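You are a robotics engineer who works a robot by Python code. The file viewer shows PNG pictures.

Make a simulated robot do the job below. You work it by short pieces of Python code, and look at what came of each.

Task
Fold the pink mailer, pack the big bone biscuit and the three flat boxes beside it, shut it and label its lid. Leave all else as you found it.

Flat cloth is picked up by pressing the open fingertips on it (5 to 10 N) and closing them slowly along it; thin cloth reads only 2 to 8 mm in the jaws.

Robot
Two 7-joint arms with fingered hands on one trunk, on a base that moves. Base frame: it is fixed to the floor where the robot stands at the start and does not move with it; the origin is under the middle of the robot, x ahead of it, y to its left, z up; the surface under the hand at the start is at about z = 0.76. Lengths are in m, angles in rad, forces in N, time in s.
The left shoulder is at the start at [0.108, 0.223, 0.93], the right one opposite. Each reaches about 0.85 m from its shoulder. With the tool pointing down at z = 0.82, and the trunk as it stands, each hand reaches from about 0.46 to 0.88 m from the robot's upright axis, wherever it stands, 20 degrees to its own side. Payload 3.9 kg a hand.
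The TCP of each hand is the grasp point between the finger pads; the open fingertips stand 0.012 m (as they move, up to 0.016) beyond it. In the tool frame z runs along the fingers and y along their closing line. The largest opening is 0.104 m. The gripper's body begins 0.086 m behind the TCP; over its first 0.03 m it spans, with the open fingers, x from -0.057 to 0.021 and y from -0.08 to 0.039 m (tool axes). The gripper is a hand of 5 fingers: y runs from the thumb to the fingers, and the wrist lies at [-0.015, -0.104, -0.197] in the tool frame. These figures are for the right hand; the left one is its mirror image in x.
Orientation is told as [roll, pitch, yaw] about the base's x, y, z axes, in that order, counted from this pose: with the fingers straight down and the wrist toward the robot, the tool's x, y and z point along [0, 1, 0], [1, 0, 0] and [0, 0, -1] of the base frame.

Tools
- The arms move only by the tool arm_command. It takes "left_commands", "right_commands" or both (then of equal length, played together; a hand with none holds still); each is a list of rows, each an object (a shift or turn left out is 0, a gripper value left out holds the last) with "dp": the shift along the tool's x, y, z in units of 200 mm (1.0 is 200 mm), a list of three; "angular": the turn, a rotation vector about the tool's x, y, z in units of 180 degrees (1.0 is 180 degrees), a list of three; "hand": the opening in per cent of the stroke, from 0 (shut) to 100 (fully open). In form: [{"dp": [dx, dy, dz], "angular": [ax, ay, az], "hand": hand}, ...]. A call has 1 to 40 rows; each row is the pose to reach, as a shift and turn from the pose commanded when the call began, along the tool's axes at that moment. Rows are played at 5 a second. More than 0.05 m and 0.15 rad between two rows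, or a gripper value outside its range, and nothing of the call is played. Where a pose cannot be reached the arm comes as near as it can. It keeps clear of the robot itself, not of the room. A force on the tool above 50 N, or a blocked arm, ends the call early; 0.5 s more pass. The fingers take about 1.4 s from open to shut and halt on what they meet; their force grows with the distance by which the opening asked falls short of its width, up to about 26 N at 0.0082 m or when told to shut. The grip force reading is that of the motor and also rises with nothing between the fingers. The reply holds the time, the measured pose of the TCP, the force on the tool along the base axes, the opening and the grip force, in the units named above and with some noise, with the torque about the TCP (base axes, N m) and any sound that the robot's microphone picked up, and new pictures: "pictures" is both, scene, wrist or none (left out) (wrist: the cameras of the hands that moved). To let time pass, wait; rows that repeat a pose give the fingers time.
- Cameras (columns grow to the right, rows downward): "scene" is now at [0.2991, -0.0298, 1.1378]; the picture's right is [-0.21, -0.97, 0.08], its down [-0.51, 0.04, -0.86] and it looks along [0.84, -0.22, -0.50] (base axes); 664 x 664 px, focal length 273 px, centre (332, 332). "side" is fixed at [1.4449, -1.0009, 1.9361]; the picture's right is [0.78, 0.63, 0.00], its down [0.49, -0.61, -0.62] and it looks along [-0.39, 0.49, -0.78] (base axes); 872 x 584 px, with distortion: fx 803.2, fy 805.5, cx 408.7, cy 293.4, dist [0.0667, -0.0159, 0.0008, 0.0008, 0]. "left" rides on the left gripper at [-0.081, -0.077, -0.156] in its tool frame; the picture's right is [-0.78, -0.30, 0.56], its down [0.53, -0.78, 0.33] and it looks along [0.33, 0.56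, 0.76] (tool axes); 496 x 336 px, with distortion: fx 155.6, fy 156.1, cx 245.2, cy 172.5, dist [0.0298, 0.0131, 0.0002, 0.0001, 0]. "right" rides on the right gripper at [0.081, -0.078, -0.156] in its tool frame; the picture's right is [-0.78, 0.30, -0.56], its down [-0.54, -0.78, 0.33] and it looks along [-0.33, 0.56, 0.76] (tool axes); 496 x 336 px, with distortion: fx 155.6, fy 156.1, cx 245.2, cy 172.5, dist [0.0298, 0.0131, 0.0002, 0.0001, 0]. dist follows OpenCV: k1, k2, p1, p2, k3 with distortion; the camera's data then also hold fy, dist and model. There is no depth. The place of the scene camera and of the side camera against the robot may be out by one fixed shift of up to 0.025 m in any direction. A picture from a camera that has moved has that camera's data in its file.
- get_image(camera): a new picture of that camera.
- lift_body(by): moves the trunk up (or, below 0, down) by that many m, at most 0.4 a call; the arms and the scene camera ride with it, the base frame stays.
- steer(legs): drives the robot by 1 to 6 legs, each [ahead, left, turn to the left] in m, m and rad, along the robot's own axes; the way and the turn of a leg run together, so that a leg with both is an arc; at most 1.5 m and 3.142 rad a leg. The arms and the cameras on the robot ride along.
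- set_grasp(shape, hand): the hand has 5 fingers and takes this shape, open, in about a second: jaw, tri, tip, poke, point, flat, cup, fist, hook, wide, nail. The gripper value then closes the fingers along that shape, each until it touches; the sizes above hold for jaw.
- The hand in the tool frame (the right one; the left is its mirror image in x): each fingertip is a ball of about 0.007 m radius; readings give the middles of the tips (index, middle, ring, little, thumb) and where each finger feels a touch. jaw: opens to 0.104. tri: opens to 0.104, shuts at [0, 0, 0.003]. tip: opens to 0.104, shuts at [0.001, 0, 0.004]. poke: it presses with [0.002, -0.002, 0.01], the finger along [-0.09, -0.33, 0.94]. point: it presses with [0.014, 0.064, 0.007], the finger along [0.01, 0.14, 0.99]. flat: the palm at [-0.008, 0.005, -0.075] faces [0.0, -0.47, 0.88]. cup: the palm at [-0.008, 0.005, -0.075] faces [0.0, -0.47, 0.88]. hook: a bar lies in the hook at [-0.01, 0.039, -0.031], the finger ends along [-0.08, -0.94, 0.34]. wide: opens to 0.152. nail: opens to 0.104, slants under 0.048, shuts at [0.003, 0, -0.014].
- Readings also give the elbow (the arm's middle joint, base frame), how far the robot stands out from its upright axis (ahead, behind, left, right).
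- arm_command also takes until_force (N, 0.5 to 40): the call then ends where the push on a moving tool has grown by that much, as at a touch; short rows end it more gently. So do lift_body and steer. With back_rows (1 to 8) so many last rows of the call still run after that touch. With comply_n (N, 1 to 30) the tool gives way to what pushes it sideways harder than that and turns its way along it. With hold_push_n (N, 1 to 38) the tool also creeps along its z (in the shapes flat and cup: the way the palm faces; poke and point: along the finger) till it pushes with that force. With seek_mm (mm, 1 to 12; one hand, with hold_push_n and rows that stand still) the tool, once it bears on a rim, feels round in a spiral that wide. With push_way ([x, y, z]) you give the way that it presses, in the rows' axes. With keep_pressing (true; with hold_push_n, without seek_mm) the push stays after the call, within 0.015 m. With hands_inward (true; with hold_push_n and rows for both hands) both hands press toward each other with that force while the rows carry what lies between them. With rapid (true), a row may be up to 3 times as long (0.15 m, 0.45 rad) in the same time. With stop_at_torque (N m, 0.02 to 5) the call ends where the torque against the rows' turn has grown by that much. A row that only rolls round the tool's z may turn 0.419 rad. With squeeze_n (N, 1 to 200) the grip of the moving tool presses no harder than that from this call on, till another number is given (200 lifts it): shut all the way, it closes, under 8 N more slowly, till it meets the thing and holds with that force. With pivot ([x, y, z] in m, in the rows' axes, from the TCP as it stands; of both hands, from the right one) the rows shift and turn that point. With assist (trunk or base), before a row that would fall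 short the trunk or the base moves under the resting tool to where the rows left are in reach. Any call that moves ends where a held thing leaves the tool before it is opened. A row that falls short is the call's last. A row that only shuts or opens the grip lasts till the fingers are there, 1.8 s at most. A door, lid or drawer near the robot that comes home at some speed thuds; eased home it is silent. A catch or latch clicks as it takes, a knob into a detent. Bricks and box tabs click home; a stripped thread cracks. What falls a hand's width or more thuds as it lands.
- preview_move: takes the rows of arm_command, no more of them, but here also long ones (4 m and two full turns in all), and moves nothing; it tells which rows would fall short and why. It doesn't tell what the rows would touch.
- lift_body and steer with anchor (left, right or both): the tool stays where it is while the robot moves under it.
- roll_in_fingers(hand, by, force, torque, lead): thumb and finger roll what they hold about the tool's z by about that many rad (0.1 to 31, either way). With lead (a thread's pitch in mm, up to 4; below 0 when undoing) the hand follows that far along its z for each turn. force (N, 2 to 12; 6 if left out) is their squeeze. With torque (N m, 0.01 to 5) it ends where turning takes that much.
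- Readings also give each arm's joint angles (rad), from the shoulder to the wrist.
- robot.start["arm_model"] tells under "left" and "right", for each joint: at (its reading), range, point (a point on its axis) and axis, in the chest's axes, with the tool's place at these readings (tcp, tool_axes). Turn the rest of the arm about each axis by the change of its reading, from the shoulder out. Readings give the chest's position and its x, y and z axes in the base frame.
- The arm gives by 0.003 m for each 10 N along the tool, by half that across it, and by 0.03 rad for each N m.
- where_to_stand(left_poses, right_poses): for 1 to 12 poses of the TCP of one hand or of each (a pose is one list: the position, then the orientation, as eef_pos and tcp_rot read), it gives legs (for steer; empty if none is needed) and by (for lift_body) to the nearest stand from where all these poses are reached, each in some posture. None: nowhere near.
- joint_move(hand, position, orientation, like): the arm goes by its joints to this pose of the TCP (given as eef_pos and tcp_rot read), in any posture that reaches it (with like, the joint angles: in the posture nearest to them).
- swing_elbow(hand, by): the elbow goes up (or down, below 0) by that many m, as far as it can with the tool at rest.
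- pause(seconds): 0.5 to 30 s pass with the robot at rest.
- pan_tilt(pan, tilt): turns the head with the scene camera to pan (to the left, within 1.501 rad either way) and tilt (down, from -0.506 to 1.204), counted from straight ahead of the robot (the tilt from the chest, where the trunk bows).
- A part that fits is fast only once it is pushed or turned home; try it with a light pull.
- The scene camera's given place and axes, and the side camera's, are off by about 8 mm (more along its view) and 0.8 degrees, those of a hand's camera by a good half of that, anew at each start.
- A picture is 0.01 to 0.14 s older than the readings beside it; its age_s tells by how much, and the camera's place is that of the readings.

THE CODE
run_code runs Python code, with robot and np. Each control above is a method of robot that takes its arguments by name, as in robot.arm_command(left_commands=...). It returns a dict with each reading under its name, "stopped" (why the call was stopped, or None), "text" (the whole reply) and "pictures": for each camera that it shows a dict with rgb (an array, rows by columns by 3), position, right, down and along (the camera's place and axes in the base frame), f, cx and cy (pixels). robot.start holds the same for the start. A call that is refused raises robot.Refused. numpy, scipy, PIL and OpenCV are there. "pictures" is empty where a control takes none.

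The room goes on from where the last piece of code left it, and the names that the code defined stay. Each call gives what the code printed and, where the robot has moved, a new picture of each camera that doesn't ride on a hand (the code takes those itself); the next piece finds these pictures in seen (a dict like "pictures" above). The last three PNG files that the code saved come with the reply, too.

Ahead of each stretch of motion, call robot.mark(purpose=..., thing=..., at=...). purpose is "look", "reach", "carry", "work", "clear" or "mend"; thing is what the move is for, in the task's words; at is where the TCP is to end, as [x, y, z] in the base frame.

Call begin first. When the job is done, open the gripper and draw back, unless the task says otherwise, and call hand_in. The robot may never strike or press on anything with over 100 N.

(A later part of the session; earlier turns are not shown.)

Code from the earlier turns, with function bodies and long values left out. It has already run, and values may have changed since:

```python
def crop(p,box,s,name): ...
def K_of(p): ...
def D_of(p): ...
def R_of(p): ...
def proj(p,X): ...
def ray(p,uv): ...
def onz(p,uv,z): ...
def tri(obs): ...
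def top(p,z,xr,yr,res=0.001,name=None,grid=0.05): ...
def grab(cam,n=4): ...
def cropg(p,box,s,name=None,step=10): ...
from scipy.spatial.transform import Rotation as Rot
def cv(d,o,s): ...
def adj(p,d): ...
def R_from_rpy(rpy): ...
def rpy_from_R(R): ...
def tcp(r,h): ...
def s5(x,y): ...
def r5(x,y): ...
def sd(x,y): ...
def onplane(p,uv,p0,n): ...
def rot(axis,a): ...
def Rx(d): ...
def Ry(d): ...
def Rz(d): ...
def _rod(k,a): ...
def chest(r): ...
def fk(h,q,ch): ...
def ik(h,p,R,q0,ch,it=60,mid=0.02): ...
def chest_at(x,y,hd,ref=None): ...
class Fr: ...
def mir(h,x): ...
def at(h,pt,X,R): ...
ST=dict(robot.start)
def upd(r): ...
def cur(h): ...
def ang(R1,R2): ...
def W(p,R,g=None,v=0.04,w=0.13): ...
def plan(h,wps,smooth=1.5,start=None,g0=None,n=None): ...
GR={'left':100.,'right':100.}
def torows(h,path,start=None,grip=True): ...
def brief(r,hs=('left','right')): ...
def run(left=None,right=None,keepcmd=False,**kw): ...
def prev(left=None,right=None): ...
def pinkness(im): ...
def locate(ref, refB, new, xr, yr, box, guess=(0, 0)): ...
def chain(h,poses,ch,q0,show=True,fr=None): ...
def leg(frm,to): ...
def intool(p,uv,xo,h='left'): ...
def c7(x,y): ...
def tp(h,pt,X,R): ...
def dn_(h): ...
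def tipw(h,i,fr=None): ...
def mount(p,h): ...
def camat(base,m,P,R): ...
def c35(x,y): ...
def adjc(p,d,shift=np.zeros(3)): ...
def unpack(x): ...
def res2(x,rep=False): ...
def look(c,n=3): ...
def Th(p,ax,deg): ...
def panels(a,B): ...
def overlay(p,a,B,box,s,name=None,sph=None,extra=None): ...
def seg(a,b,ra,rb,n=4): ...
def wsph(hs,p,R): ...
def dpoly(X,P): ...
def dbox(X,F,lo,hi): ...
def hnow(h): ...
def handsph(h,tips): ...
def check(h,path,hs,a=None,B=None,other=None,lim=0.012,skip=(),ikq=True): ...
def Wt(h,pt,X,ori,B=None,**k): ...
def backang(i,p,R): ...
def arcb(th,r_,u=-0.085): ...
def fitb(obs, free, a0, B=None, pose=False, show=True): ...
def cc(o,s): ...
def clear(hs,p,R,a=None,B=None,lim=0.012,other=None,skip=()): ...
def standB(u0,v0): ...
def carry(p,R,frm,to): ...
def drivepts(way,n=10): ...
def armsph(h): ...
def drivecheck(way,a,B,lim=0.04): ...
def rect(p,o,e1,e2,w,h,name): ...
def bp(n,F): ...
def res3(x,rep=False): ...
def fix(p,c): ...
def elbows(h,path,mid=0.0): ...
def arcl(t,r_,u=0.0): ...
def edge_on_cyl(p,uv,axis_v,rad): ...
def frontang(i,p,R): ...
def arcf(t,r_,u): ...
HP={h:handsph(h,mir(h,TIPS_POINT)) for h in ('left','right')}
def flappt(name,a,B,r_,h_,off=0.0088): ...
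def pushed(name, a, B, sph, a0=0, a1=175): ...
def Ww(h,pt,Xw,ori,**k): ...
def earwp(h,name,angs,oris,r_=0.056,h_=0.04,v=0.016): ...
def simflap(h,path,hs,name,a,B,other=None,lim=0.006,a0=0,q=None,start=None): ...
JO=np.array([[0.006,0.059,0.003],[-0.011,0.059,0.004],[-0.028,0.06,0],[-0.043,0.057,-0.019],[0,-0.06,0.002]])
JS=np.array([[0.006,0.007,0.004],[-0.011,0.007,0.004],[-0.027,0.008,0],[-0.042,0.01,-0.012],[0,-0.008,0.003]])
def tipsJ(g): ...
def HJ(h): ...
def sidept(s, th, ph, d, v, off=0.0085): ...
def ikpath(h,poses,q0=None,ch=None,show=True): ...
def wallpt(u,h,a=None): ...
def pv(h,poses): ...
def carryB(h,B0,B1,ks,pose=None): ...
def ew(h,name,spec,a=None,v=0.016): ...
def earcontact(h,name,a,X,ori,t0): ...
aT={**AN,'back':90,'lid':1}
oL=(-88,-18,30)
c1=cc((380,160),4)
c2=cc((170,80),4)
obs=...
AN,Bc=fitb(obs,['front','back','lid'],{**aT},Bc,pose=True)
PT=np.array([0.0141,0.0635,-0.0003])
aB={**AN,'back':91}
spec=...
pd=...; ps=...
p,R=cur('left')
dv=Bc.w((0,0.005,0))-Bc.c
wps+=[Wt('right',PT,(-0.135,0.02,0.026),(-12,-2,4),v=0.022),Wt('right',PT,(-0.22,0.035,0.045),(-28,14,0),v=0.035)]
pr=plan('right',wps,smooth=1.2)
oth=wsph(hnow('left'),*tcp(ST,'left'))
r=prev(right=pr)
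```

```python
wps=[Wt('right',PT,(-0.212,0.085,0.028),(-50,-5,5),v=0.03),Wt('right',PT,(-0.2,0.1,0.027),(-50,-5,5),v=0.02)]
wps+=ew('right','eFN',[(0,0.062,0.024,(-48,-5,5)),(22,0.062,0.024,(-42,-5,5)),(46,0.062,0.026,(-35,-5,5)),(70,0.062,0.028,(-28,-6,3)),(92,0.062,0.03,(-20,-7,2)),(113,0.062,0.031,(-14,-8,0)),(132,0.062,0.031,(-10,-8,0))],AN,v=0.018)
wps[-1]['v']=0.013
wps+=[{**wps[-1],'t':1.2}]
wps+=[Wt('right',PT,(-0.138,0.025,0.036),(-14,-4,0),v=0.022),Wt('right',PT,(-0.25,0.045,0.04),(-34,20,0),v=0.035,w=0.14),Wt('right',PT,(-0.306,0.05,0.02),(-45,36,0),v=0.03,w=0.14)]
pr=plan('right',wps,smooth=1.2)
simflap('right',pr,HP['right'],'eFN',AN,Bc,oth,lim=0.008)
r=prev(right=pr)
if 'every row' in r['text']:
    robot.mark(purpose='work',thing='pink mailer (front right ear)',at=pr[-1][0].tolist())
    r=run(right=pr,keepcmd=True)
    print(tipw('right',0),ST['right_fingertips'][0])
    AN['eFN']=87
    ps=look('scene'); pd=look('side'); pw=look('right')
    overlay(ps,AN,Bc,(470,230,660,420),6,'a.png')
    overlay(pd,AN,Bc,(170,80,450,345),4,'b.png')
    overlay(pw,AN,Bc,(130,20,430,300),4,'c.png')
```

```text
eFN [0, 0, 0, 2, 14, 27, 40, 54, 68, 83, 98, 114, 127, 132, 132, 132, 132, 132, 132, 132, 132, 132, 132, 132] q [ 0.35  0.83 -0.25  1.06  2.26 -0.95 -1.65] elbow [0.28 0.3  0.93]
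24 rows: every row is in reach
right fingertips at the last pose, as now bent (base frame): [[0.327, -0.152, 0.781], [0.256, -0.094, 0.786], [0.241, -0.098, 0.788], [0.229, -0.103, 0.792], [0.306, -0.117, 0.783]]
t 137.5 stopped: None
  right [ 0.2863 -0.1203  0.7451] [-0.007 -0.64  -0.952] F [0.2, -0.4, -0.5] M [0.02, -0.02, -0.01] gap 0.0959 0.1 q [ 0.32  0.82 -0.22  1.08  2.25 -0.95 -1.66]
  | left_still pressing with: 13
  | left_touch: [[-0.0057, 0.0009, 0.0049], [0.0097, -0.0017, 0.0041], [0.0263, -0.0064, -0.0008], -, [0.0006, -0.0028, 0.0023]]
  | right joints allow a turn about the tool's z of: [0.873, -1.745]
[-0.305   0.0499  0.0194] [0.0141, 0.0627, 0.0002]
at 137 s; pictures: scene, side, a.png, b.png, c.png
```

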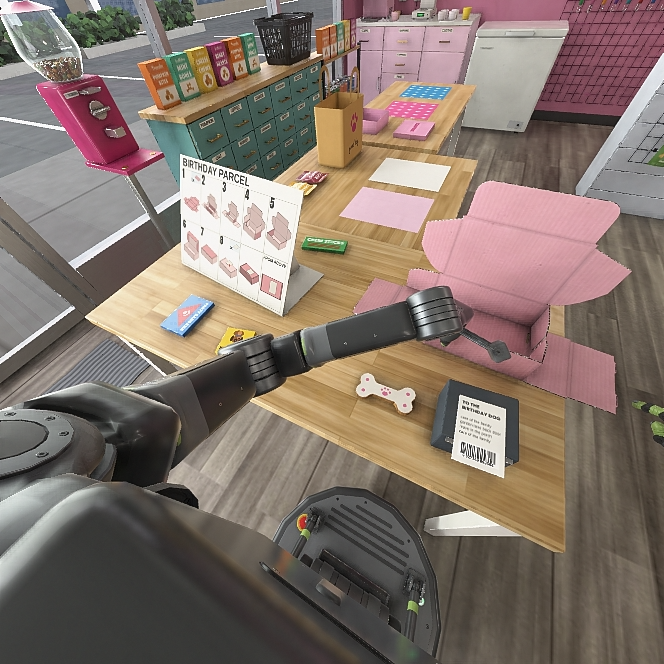

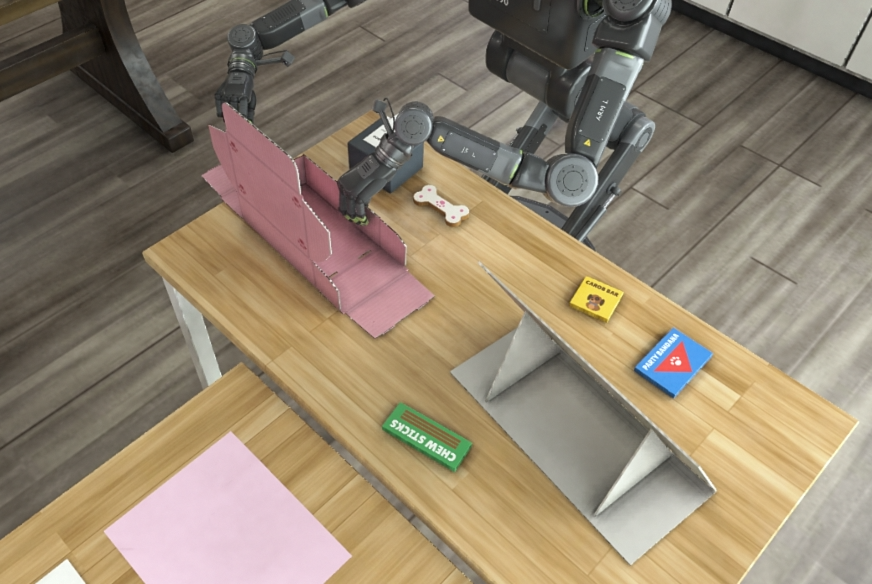

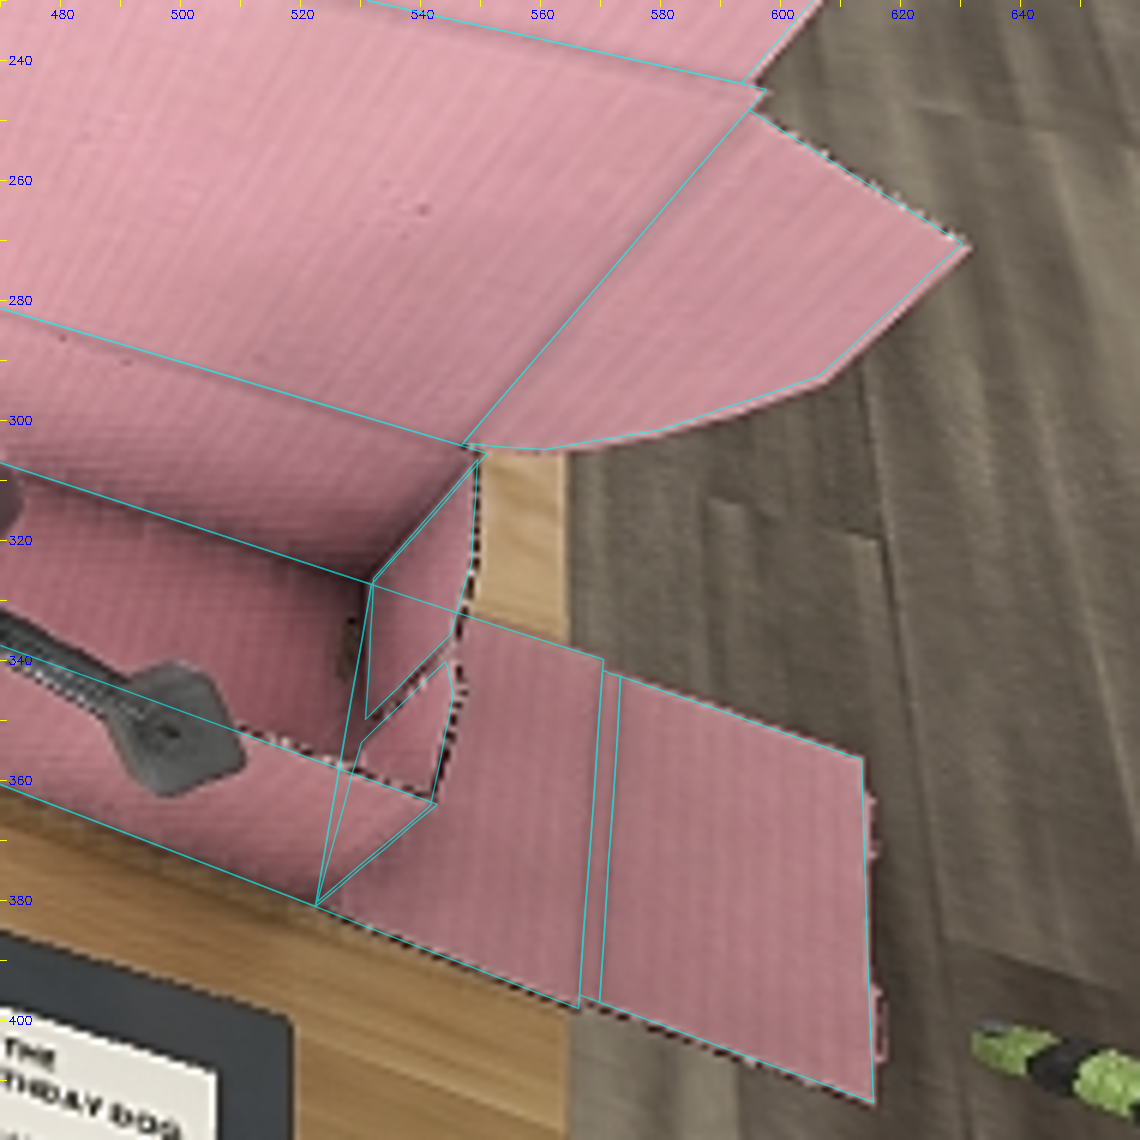

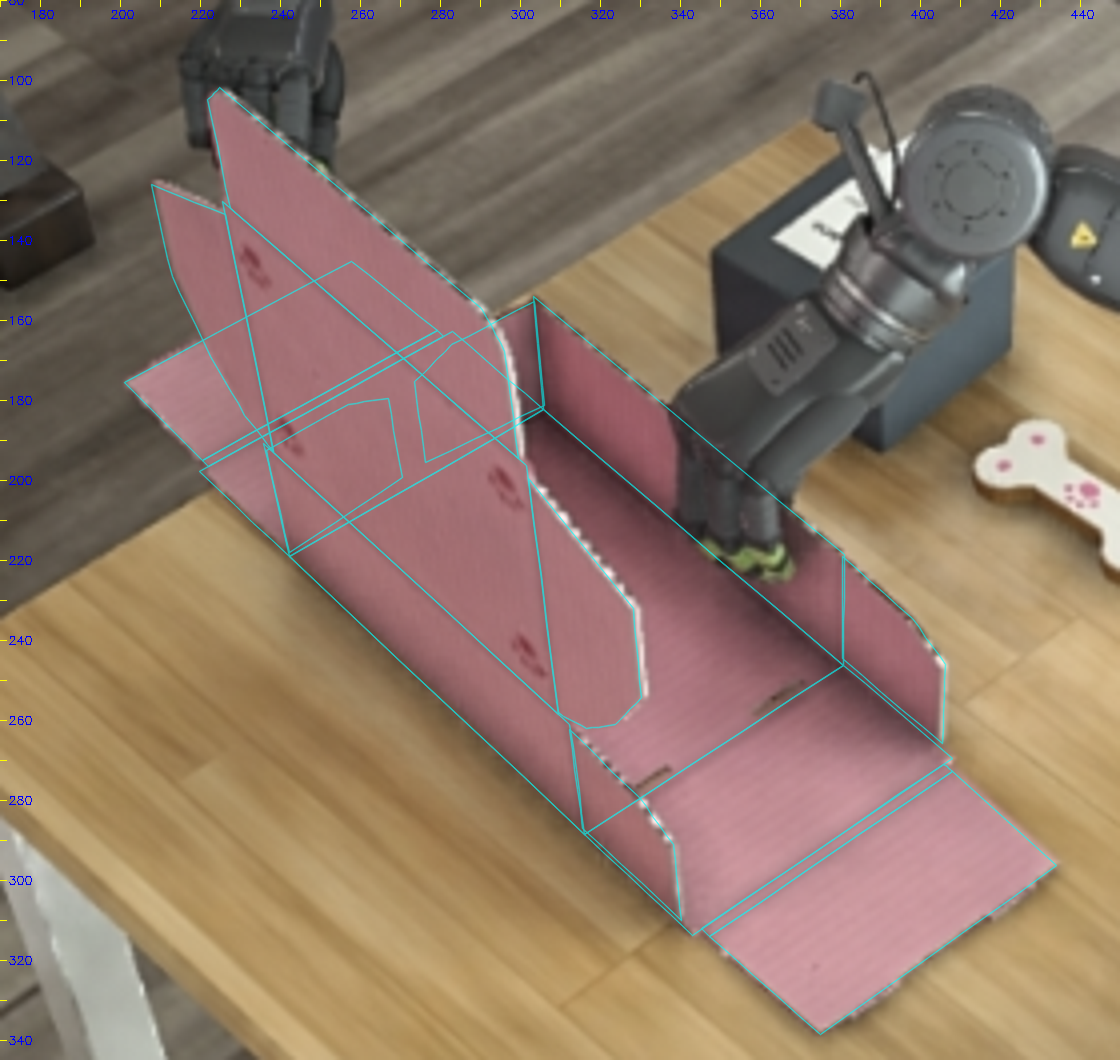

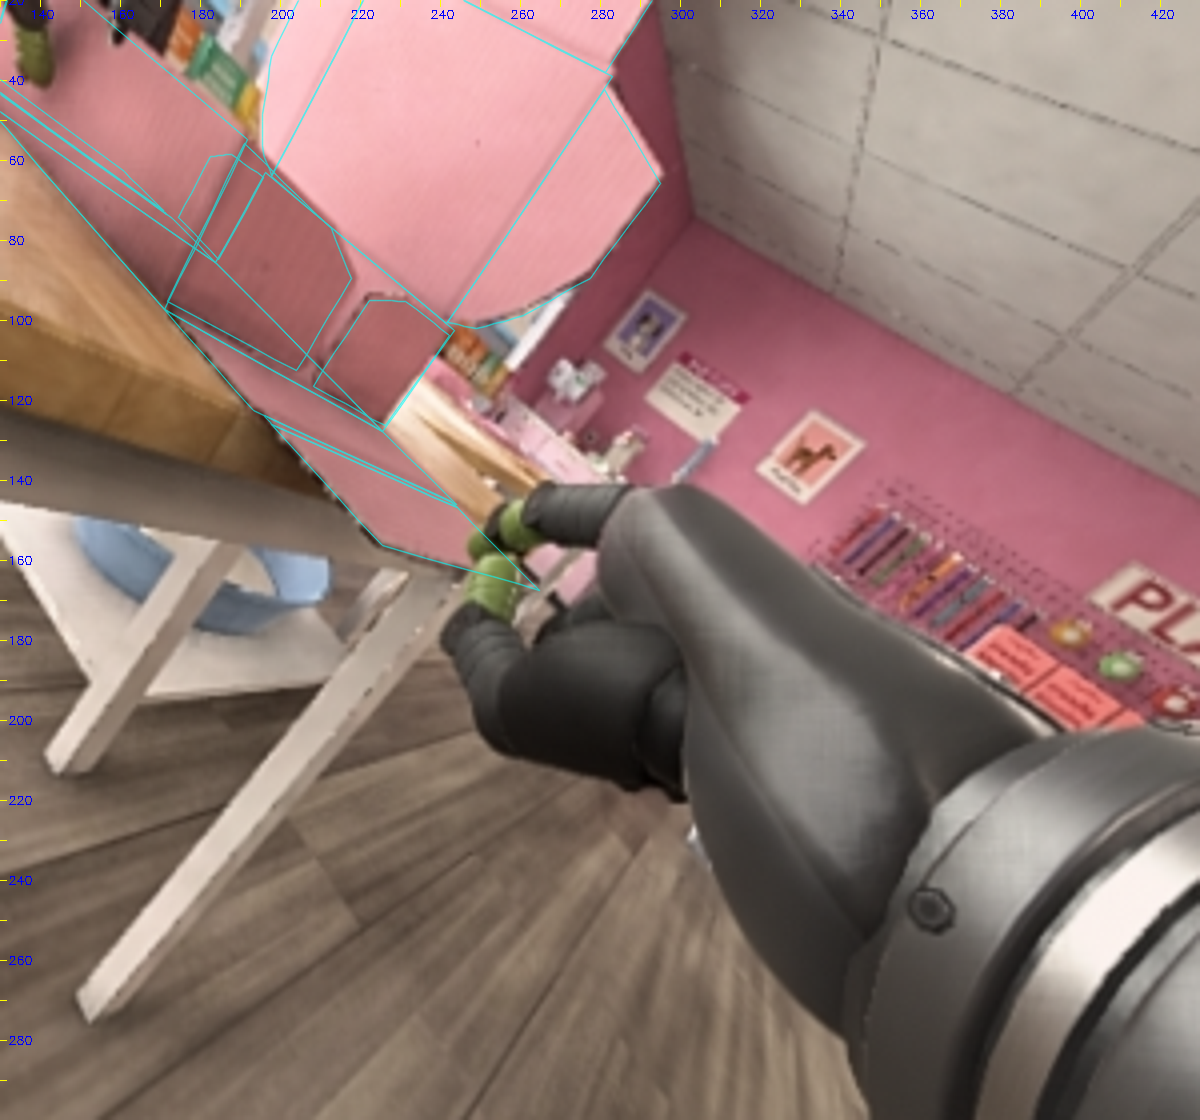

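```python
from scipy.optimize import minimize
def sidesim(h,s,path,B,th=0.,ph=0.,thp=0.,php=0.,start=None,g0=None,k2r=0.5,show=True,hs=None):
    k1=0.0033; k2=k1*k2r; y1=45; y2=45/k2r; P0=start or cur(h); g0=GR[h] if g0 is None else g0; out=[]
    def geo(t,p):
        t=np.radians(t); p=np.radians(p); A=np.array([0.1215,-0.001]); Bp=A+0.0805*np.array([np.cos(t),np.sin(t)]); C=Bp+0.006*np.array([np.cos(t+p/2),np.sin(t+p/2)]); D=C+0.076*np.array([np.cos(t+p),np.sin(t+p)]); return A,Bp,C,D
    def ds(X,a,b):
        e=b-a; t=np.clip((X-a)@e/(e@e),0,1); return np.linalg.norm(X-a-t[:,None]*e,axis=1),t
    hub=lambda x,k,y: 0.5*k*x*x if abs(x)<y else k*y*(abs(x)-y/2)
    for p,R,g in path:
        for f in np.linspace(1/6,1,6):
            pp=P0[0]+(p-P0[0])*f; RR=P0[1]@Rot.from_rotvec(Rot.from_matrix(P0[1].T@R).as_rotvec()*f).as_matrix(); HS=hs or HJ(h)(g0+(g-g0)*f)
            Sx=wsph(HS,pp,RR); L=B.l(Sx[:,:3]); ov=np.clip(np.abs(L[:,1])-0.075,0,None); m=ov<Sx[:,3]; X=np.c_[s*L[m,0],L[m,2]]; rr=np.sqrt(Sx[m,3]**2-ov[m]**2)+0.0012; nm=np.array(HS[1])[m]
            def E(x):
                A,Bp,C,D=geo(*x); pen=np.maximum(rr-np.minimum(ds(X,A,Bp)[0],ds(X,C,D)[0]),0)
                return (hub(x[0]-thp,k1,y1)+hub(x[1]-php,k2,y2)+0.5*0.1*max(x[0]-90,0)**2+0.5*1*min(x[0],0)**2+0.5*0.2*max(x[1]-181,0)**2)*np.pi/180+0.5*3000*(pen**2).sum()
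            th,ph=minimize(E,[th,ph],method='Nelder-Mead',options=dict(xatol=0.05,fatol=1e-8,initial_simplex=[[th,ph],[th+1,ph],[th,ph+1]])).x
            thp=max(thp,th-y1); php=max(php,ph-y2)
        P0=(p,R); g0=g; A,Bp,C,D=geo(th,ph); s_=''
        for n_,a,b,l in (('o',A,Bp,80),('i',C,D,76)):
            if len(X):
                d,t=ds(X,a,b); i=np.argmin(d-rr)
                if d[i]-rr[i]<0.004: s_+=' %s:%s@%d(%.1f)'%(n_,nm[i],t[i]*l,(d[i]-rr[i])*1000)
        out.append((th,ph,s_))
    return out,(th,ph,thp,php)
def sidepath(h,s,spec,B=None):
    B=B or Bc; wps=[]
    for X,o,g,v in spec:
        o=o if s<0 else (-180-o[0],)+tuple(o[1:])
        wps.append(Wt(h,tipsJ(g)[0],X,o,B=B,g=g,v=v))
    return wps
def pol(s,rho,deg,v): return np.array([s*(0.1215+rho*np.cos(np.radians(deg))),v,rho*np.sin(np.radians(deg))])
robot.mark(purpose='reach',thing='pink mailer (right side panel)',at=cur('right')[0].tolist())
r=robot.set_grasp(shape='jaw',hand='right'); brief(r,['right']); GR['right']=100; print(ST['right_fingertips'])
spec1=[((-0.298,0.045,-0.016),(-45,38),100,0.022),((-0.262,0.04,-0.022),(-43,40),100,0.02),(pol(-1,0.128,12,0.035),(-36,38),100,0.025),(pol(-1,0.124,35,0.032),(-25,33),95,0.025),(pol(-1,0.122,58,0.03),(-14,28),85,0.025),(pol(-1,0.122,80,0.028),(-5,24),75,0.022),
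 (sidept(-1,90,35,0.041,0.026),(0,21),66,0.018),(sidept(-1,90,62,0.045,0.026),(0,20),60,0.013),(sidept(-1,90,90,0.05,0.026),(0,20),54,0.012)]
pr=plan('right',sidepath('right',-1,spec1),smooth=1.2)
o,stt=sidesim('right',-1,pr,Bc)
for i,((p,R,g),(t,f,s_)) in enumerate(zip(pr,o)):
    print(i,int(g),'th %.0f ph %.0f'%(t,f),s_,clear(HJ('right')(g),p,R,{**AN,'oN':t,'iN':f},Bc,0.012,oth,skip=('oN','iN','sN')))
r=prev(right=pr)
```

```text
t 138.4 stopped: None
  right [ 0.2867 -0.1206  0.7449] [-0.006 -0.635 -0.948] F [-0.4, -0.6, -0.1] M [-0.03, 0.01, 0.0] gap 0.093 0.0 q [ 0.32  0.82 -0.22  1.08  2.25 -0.95 -1.65]
  | left_still pressing with: 13
  | left_touch: [[-0.0061, 0.0013, 0.0045], [0.0103, -0.0018, 0.0036], [0.0262, -0.0062, -0.0008], -, [0.0013, -0.003, 0.0025]]
[[0.0058, 0.0543, 0.0036], [-0.0116, 0.0494, 0.0043], [-0.0276, 0.0516, 0.0023], [-0.0443, 0.047, -0.0145], [0.0004, -0.0561, 0.0027]]
0 100 th 0 ph 0  {}
1 100 th 0 ph 0  {}
2 100 th 0 ph 0  {}
3 100 th 2 ph 2  i:idx2@76(-0.0) {}
4 100 th 6 ph 6  i:idx1@76(-0.0) {}
5 99 th 12 ph 12  i:idx1@75(-0.1) {}
6 98 th 18 ph 18  i:mid2@76(-0.1) {}
7 96 th 26 ph 19  i:idx3@35(-0.1) {}
8 93 th 35 ph 23  i:idx3@35(-0.3) {}
9 89 th 43 ph 29  i:idx3@34(-0.4) {}
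10 85 th 52 ph 31  i:idx3@35(-0.4) {}
11 81 th 61 ph 31  i:idx3@34(-0.5) {}
12 77 th 70 ph 31  i:idx3@35(-0.5) {}
13 73 th 77 ph 32  i:idx3@36(-0.4) {}
14 69 th 84 ph 32  i:idx3@37(-0.2) {}
15 66 th 90 ph 34  i:mid3@38(-0.4) {}
16 63 th 90 ph 48  i:mid3@40(-0.6) {}
17 60 th 90 ph 61  i:mid3@43(-0.7) {}
18 57 th 90 ph 74  i:mid3@44(-0.7) {}
19 55 th 90 ph 85  i:mid3@48(-0.7) {'eFN': ('th3', 7)}
20 54 th 90 ph 90  i:mid3@50(-0.7) {'eFN': ('th3', 2)}
21 rows: every row is in reach
right fingertips at the last pose, as now bent (base frame): [[0.576, -0.22, 0.864], [0.577, -0.238, 0.865], [0.574, -0.253, 0.87], [0.56, -0.267, 0.884], [0.468, -0.208, 0.828]]
at 140 s; pictures: scene, side
```

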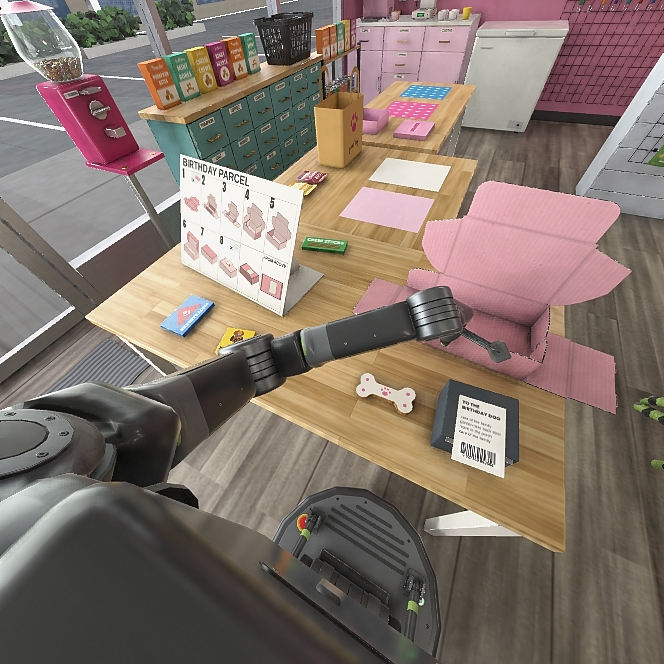

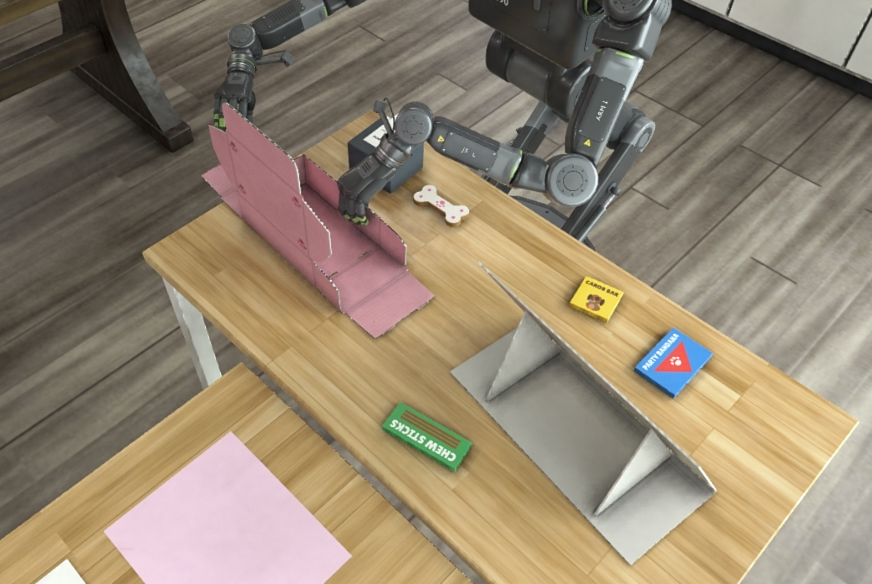

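```python
spec1=[((-0.298,0.045,-0.016),(-45,38),100,0.022),((-0.264,0.04,-0.022),(-43,40),100,0.02),(pol(-1,0.131,12,0.035),(-36,38),100,0.025),(pol(-1,0.128,35,0.032),(-25,33),95,0.025),(pol(-1,0.126,58,0.03),(-14,28),85,0.025),(pol(-1,0.125,80,0.028),(-5,24),75,0.022),
 (sidept(-1,90,35,0.043,0.026),(0,21),66,0.018),(sidept(-1,90,50,0.044,0.026),(0,20),62,0.013)]
pr=plan('right',sidepath('right',-1,spec1),smooth=1.2)
o,stt=sidesim('right',-1,pr,Bc); print([(int(a),int(b)) for a,b,c in o])
robot.mark(purpose='work',thing='pink mailer (right side wall up)',at=pr[-1][0].tolist())
r=run(right=pr,keepcmd=True)
print(ST['right_fingertips'],tipsJ(62).round(4).tolist()); print([tipw('right',i).tolist() for i in (0,1,2,4)])
AN.update(oN=90,iN=50,eFN=90,eBN=90)
ps=look('scene'); pd=look('side'); pw=look('right')
overlay(ps,AN,Bc,(440,230,630,420),6,'a.png')
overlay(pd,AN,Bc,(170,80,450,345),4,'b.png')
overlay(pw,AN,Bc,(100,20,400,300),4,'c.png')
```

```text
[(0, 0), (0, 0), (0, 0), (1, 1), (6, 6), (12, 12), (17, 17), (25, 19), (33, 24), (41, 30), (48, 34), (58, 33), (66, 33), (74, 34), (81, 34), (88, 35), (90, 44), (90, 49)]
t 144.4 stopped: None
  right [ 0.4961 -0.2134  0.8769] [-0.007 -0.352 -0.167] F [-3.5, 0.9, 0.5] M [-0.05, -0.07, -0.04] gap 0.0658 0.1 q [ 1.14  0.51 -0.77  0.88  1.87 -1.46 -1.39]
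  | left_still pressing with: 13
  | left_touch: [[-0.006, 0.0022, 0.0057], [0.0104, -0.0029, 0.0014], [0.0262, -0.0075, -0.0016], -, [0.0008, -0.0027, 0.0022]]
  | right_touch: [[0.01, 0.0425, 0.012], [-0.0064, 0.0408, 0.0115], -, -, -]
  | right joints allow a turn about the tool's z of: [4.014, -0.524]
[[0.0056, 0.0388, 0.0039], [-0.0113, 0.041, 0.0035], [-0.0277, 0.0389, -0.0004], [-0.042, 0.0409, -0.0124], [-0.0005, -0.0401, 0.0032]] [[0.006, 0.0392, 0.0071], [-0.011, 0.0392, 0.0078], [-0.0276, 0.0402, 0.0038], [-0.0426, 0.0391, -0.0126], [0.0, -0.0402, 0.0061]]
[[-0.0905, 0.0246, 0.1236], [-0.0886, 0.0077, 0.1249], [-0.092, -0.0087, 0.1279], [-0.1648, 0.0184, 0.0971]]
at 144 s; pictures: scene, side, a.png, b.png, c.png
```

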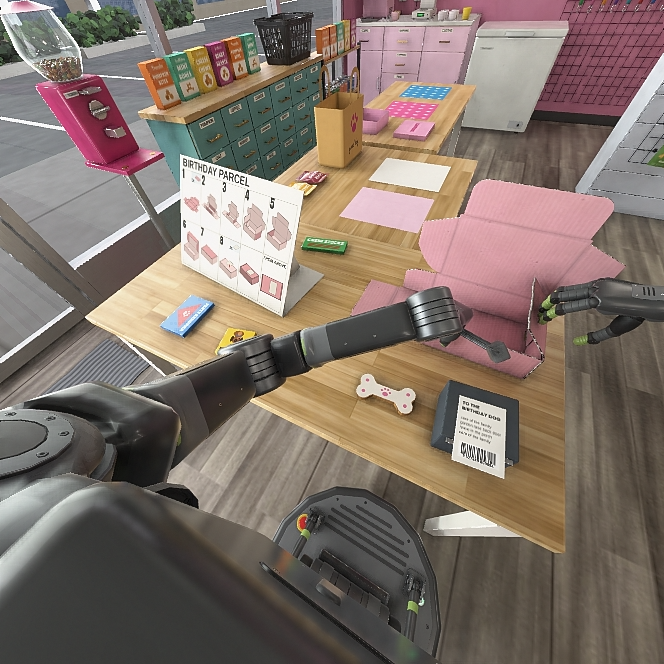

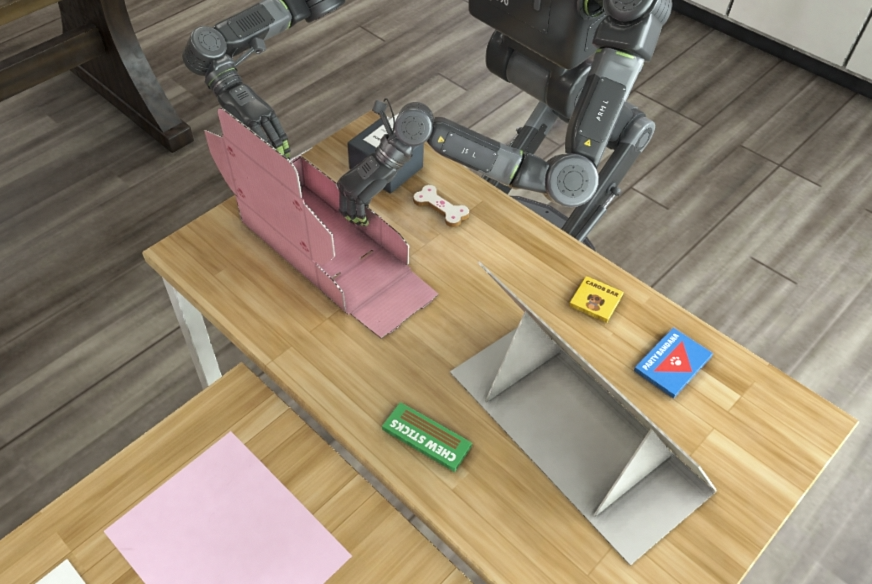

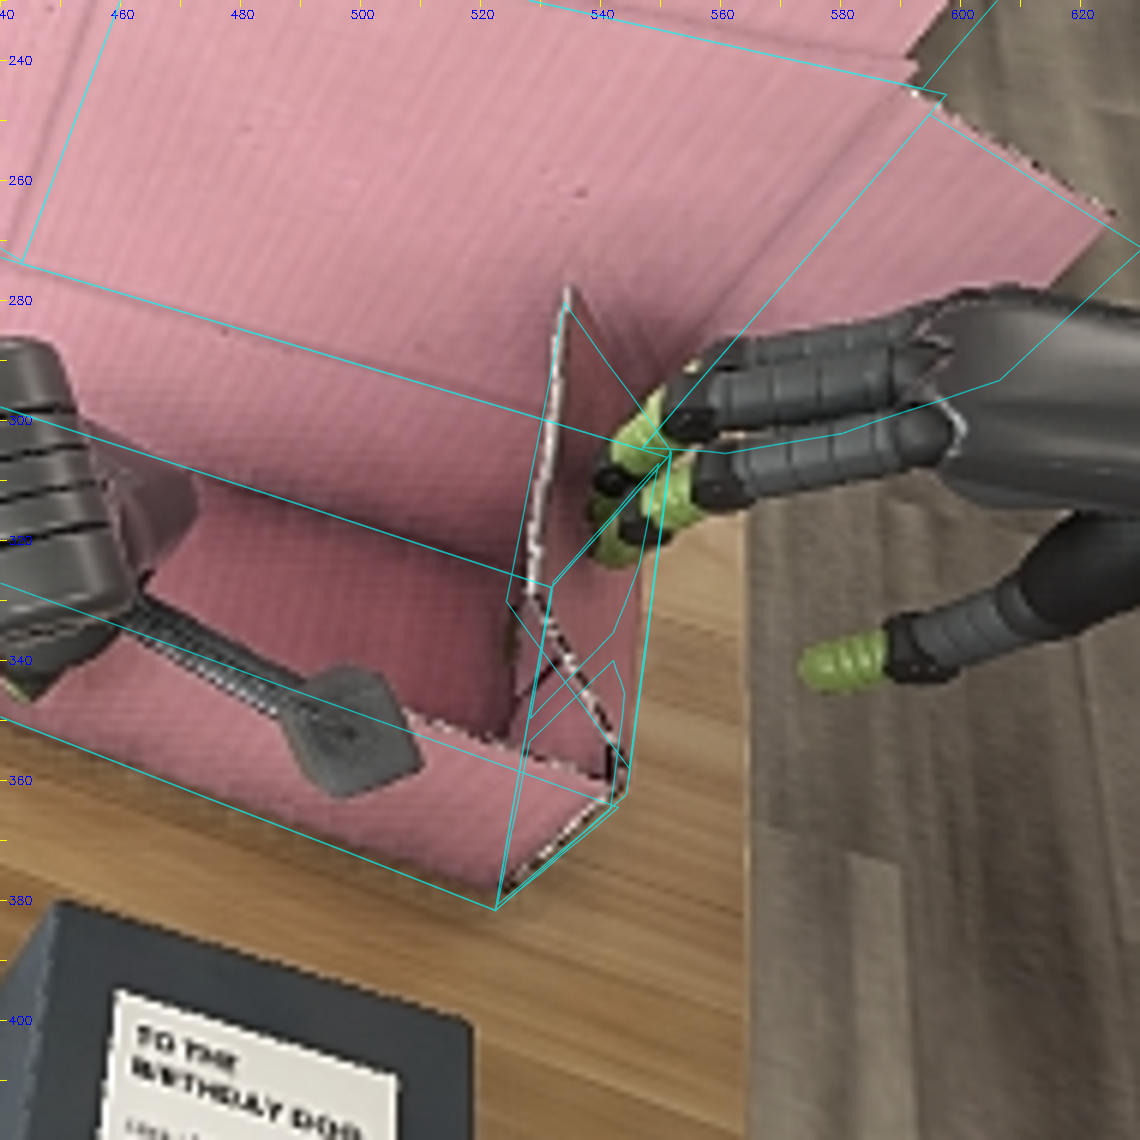

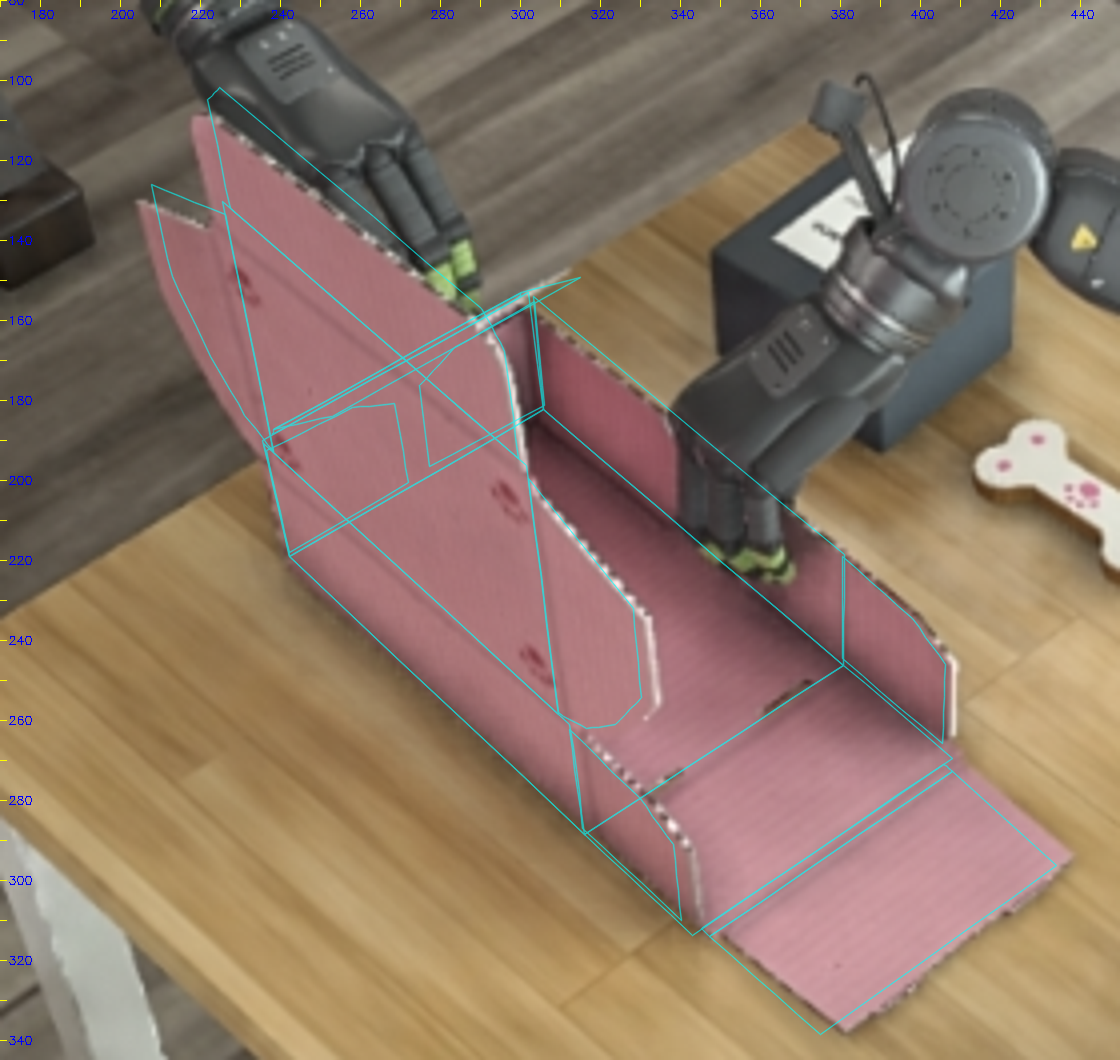

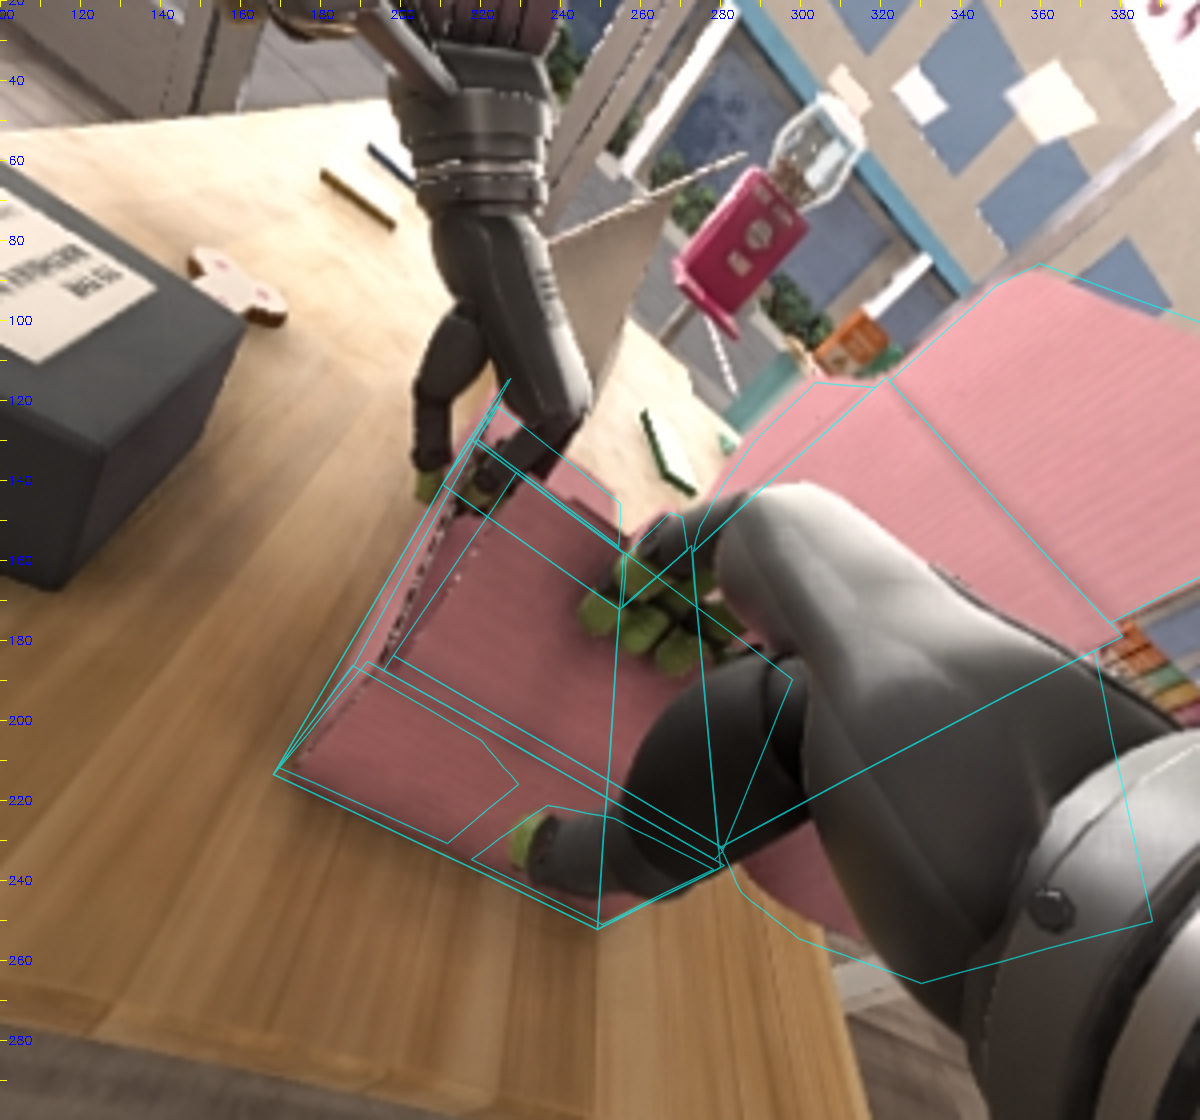

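```python
def tipsJ(g): return JS+(JO-JS)*g/100
c1=cc((440,230),6); c2=cc((170,80),4)
obs=[(pd,'iF',2,c2(1073,856)),(pd,'iF',1,c2(845,1031)),(pd,'eFF',2,c2(954,660)),(pd,'eBF',2,c2(693,850)),(pd,'wN',4,c2(138,201)),(pd,'wF',4,c2(649,617)),
(ps,'iN',1,c1(568,287)),(ps,'iN',2,c1(531,603)),(ps,'oN',2,c1(618,790)),(ps,'wN',4,c1(1115,212)),(ps,'lid',1,c1(918,68))]
AN,Bc=fitb(obs,['front','back','lid','oN','iN'],AN,Bc,pose=True)
print(Bc.c,Bc.yaw,[tipw('right',i).tolist() for i in (0,1,2,4)], sidept(-1,AN['oN'],AN['iN'],0.044,0))
overlay(ps,AN,Bc,(480,260,580,390),8,'a.png')
overlay(pw,AN,Bc,(150,90,320,260),6,'c.png')
spec2=[(sidept(-1,90,66,0.043,0.026),(0,20),56,0.011),(sidept(-1,90,88,0.041,0.026),(0,20),46,0.011),(sidept(-1,90,108,0.041,0.026),(0,18),42.5,0.011)]
def thumbfit(s,ph,d,pitch,ath=0.1305,th=90):
    X=sidept(s,th,ph,d,0.026); dist=(ath-abs(X[0]))/np.cos(np.radians(pitch)); g=(dist-0.015)/0.104*100
    return X,g,X[2]-dist*np.sin(np.radians(pitch))
for ph,d,pi_ in [(66,.043,20),(88,.041,20),(105,.041,18),(120,.041,15),(140,.041,10),(160,.041,5),(175,.041,2),(180,.041,0)]:
    X,g,ht=thumbfit(-1,ph,d,pi_); print(ph,np.round(X,4),round(g,1),round(ht,4))
```

```text
{'front': 91.2, 'back': 87.2, 'lid': 2.1, 'oN': 89.7, 'iN': 44.9} pose [4.4 1.1 1.8] res [0.7, -0.2, 0.6, -0.3, 0.2, 0.2, -0.3, -0.7, 0.3, 0.2, -1.2, -0.1, 0.2, 0.3, -0.3, -1.5, 0.7, -0.5, -0.7, 1.1, -0.1, 0.3]
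[ 0.62385834 -0.25255319  0.7629511 ] -0.13662939689296882 [[-0.094, 0.0258, 0.1236], [-0.0926, 0.0089, 0.1249], [-0.0964, -0.0074, 0.1279], [-0.1684, 0.022, 0.0971]] [-0.09481961  0.          0.12235907]
66 [-0.0824  0.026   0.1098] 34.8 0.0923
88 [-0.0767  0.026   0.0937] 40.7 0.0741
105 [-0.0749  0.026   0.0808] 41.8 0.0627
120 [-0.0765  0.026   0.0694] 39.3 0.0549
140 [-0.083   0.026   0.0556] 32.0 0.0472
160 [-0.0936  0.026   0.0449] 21.2 0.0417
175 [-0.1035  0.026   0.0397] 11.6 0.0387
180 [-0.107   0.026   0.0385] 8.2 0.0385
at 144 s; pictures: a.png, c.png
```

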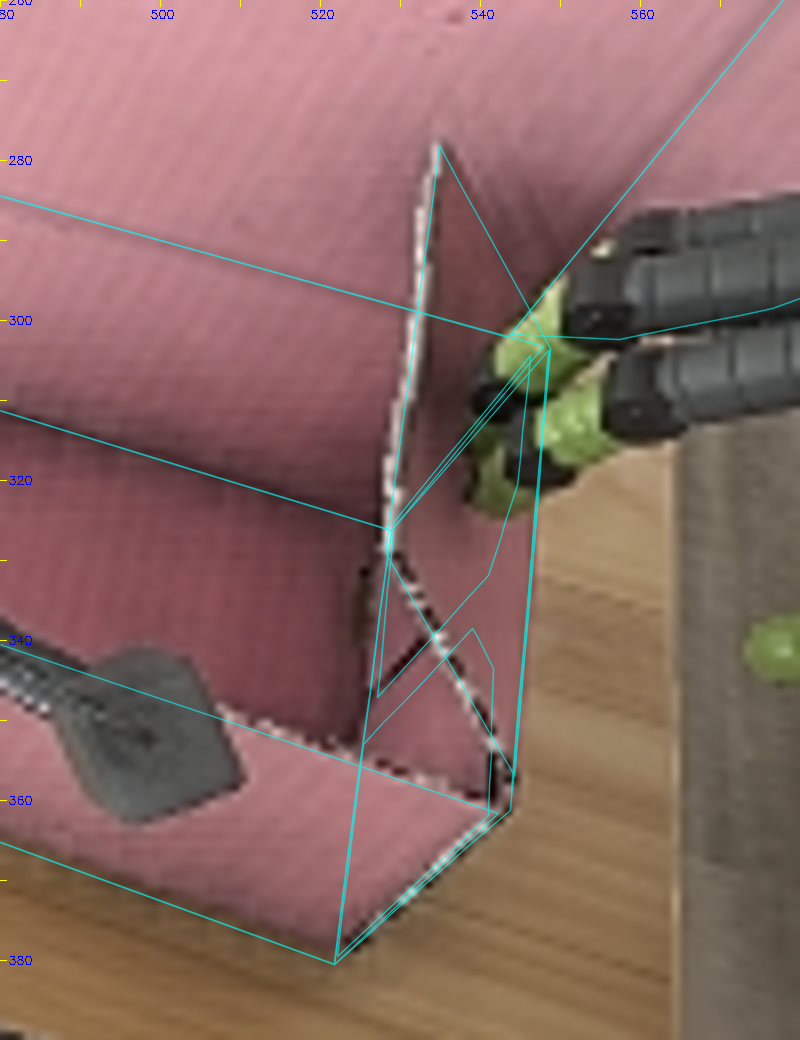

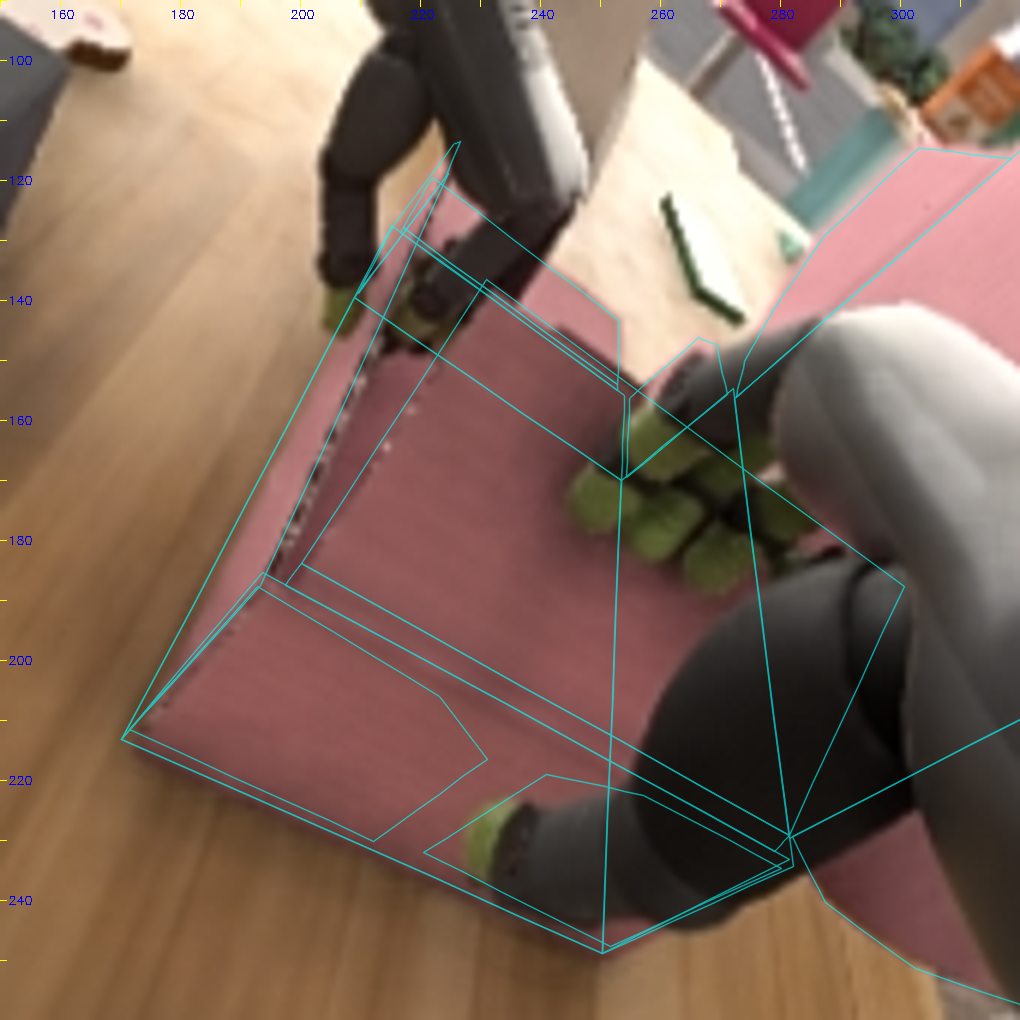

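```python
from scipy.optimize import brentq
def rollrows(h,s,L,B=None,ath=0.1305,vv=0.026):
    B=B or Bc; out=[]
    for ph,g,pitch,d in L:
        if d is None: d=brentq(lambda d: thumbfit(s,ph,d,pitch,ath)[1]-g,0.005,0.09)
        X=sidept(s,90,ph,d,vv); o=(0 if s<0 else 180,pitch); p,R=at(h,tipsJ(g)[0],B.w(X),B.ori(*o)); out.append((p,R,float(g)))
        print(ph,g,round(d,4),np.round(B.l(p+R@mir(h,tipsJ(g)[4])),4),end=' | ')
    print(); return out
pr=rollrows('right',-1,[(52,58,20,0.044),(63,54,20,0.043),(76,48,20,0.042),(89,42,20,0.0412),(102,42,18,None),(114,42,16,None),(126,38.5,13,None),(137,34,10,None)])
o,stt=sidesim('right',-1,pr,Bc,th=90,ph=45,thp=45); print([(int(a),int(b),c) for a,b,c in o])
r=prev(right=pr)
robot.mark(purpose='work',thing='pink mailer (right inner panel rolled in)',at=pr[-1][0].tolist())
r=run(right=pr,keepcmd=True)
print(ST['right_fingertips']); print([tipw('right',i).tolist() for i in (0,1,2,4)])
AN.update(oN=90,iN=137)
ps=look('scene'); pd=look('side'); pw=look('right')
overlay(ps,AN,Bc,(460,260,600,400),8,'a.png')
overlay(pd,AN,Bc,(170,80,450,345),4,'b.png')
overlay(pw,AN,Bc,(150,80,330,260),6,'c.png')
```

```text
52 58 0.044 [-0.1606  0.02    0.0939] | 63 54 0.043 [-0.1511  0.02    0.0883] | 76 48 0.042 [-0.1405  0.02    0.0814] | 89 42 0.0412 [-0.1317  0.02    0.0739] | 102 42 0.0413 [-0.1308  0.02    0.0658] | 114 42 0.0426 [-0.1308  0.02    0.058 ] | 126 38.5 0.0424 [-0.1307  0.02    0.0528] | 137 34 0.0422 [-0.1307  0.02    0.0489] | 
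[(90, 51, ' i:mid3@43(-0.6)'), (90, 62, ' i:mid3@42(-0.6)'), (90, 75, ' i:mid3@41(-0.7)'), (90, 88, ' o:th3@74(1.4) i:mid3@41(-0.8)'), (89, 102, ' o:th3@66(-0.2) i:mid3@42(-0.7)'), (89, 114, ' o:th3@58(-0.5) i:mid3@44(-0.7)'), (88, 125, ' o:th3@53(-0.9) i:mid3@44(-0.7)'), (88, 136, ' o:th3@49(-1.2) i:mid3@44(-0.6)')]
8 rows: every row is in reach
right fingertips at the last pose, as now bent (base frame): [[0.563, -0.219, 0.82], [0.562, -0.236, 0.821], [0.558, -0.251, 0.825], [0.555, -0.266, 0.837], [0.485, -0.214, 0.808]]
t 146.5 stopped: None
  right [ 0.5228 -0.2203  0.8199] [-0.005 -0.178 -0.133] F [-2.9, 0.3, 6.0] M [0.0, -0.03, 0.02] gap 0.0393 4.9 q [ 1.14  0.4  -0.87  0.82  1.72 -1.4  -1.4 ]
  | left_still pressing with: 13
  | left_touch: [[-0.0068, 0.002, 0.005], [0.0084, -0.0024, 0.002], [0.0258, -0.0055, -0.0018], -, [0.001, -0.0027, 0.0022]]
  | right_touch: [[0.0053, 0.0212, 0.0085], [-0.0109, 0.0246, 0.0107], -, -, [0.0, -0.0201, 0.003]]
  | right joints allow a turn about the tool's z of: [3.665, -0.349]
[[0.0054, 0.0245, 0.0035], [-0.0112, 0.0265, 0.0037], [-0.027, 0.0227, -0.0001], [-0.0437, 0.0241, -0.0118], [0.0, -0.0269, 0.0016]]
[[-0.0798, 0.0237, 0.0578], [-0.0777, 0.0071, 0.0581], [-0.0821, -0.0087, 0.0612], [-0.1307, 0.0181, 0.0506]]
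at 147 s; pictures: scene, side, a.png, b.png, c.png
```

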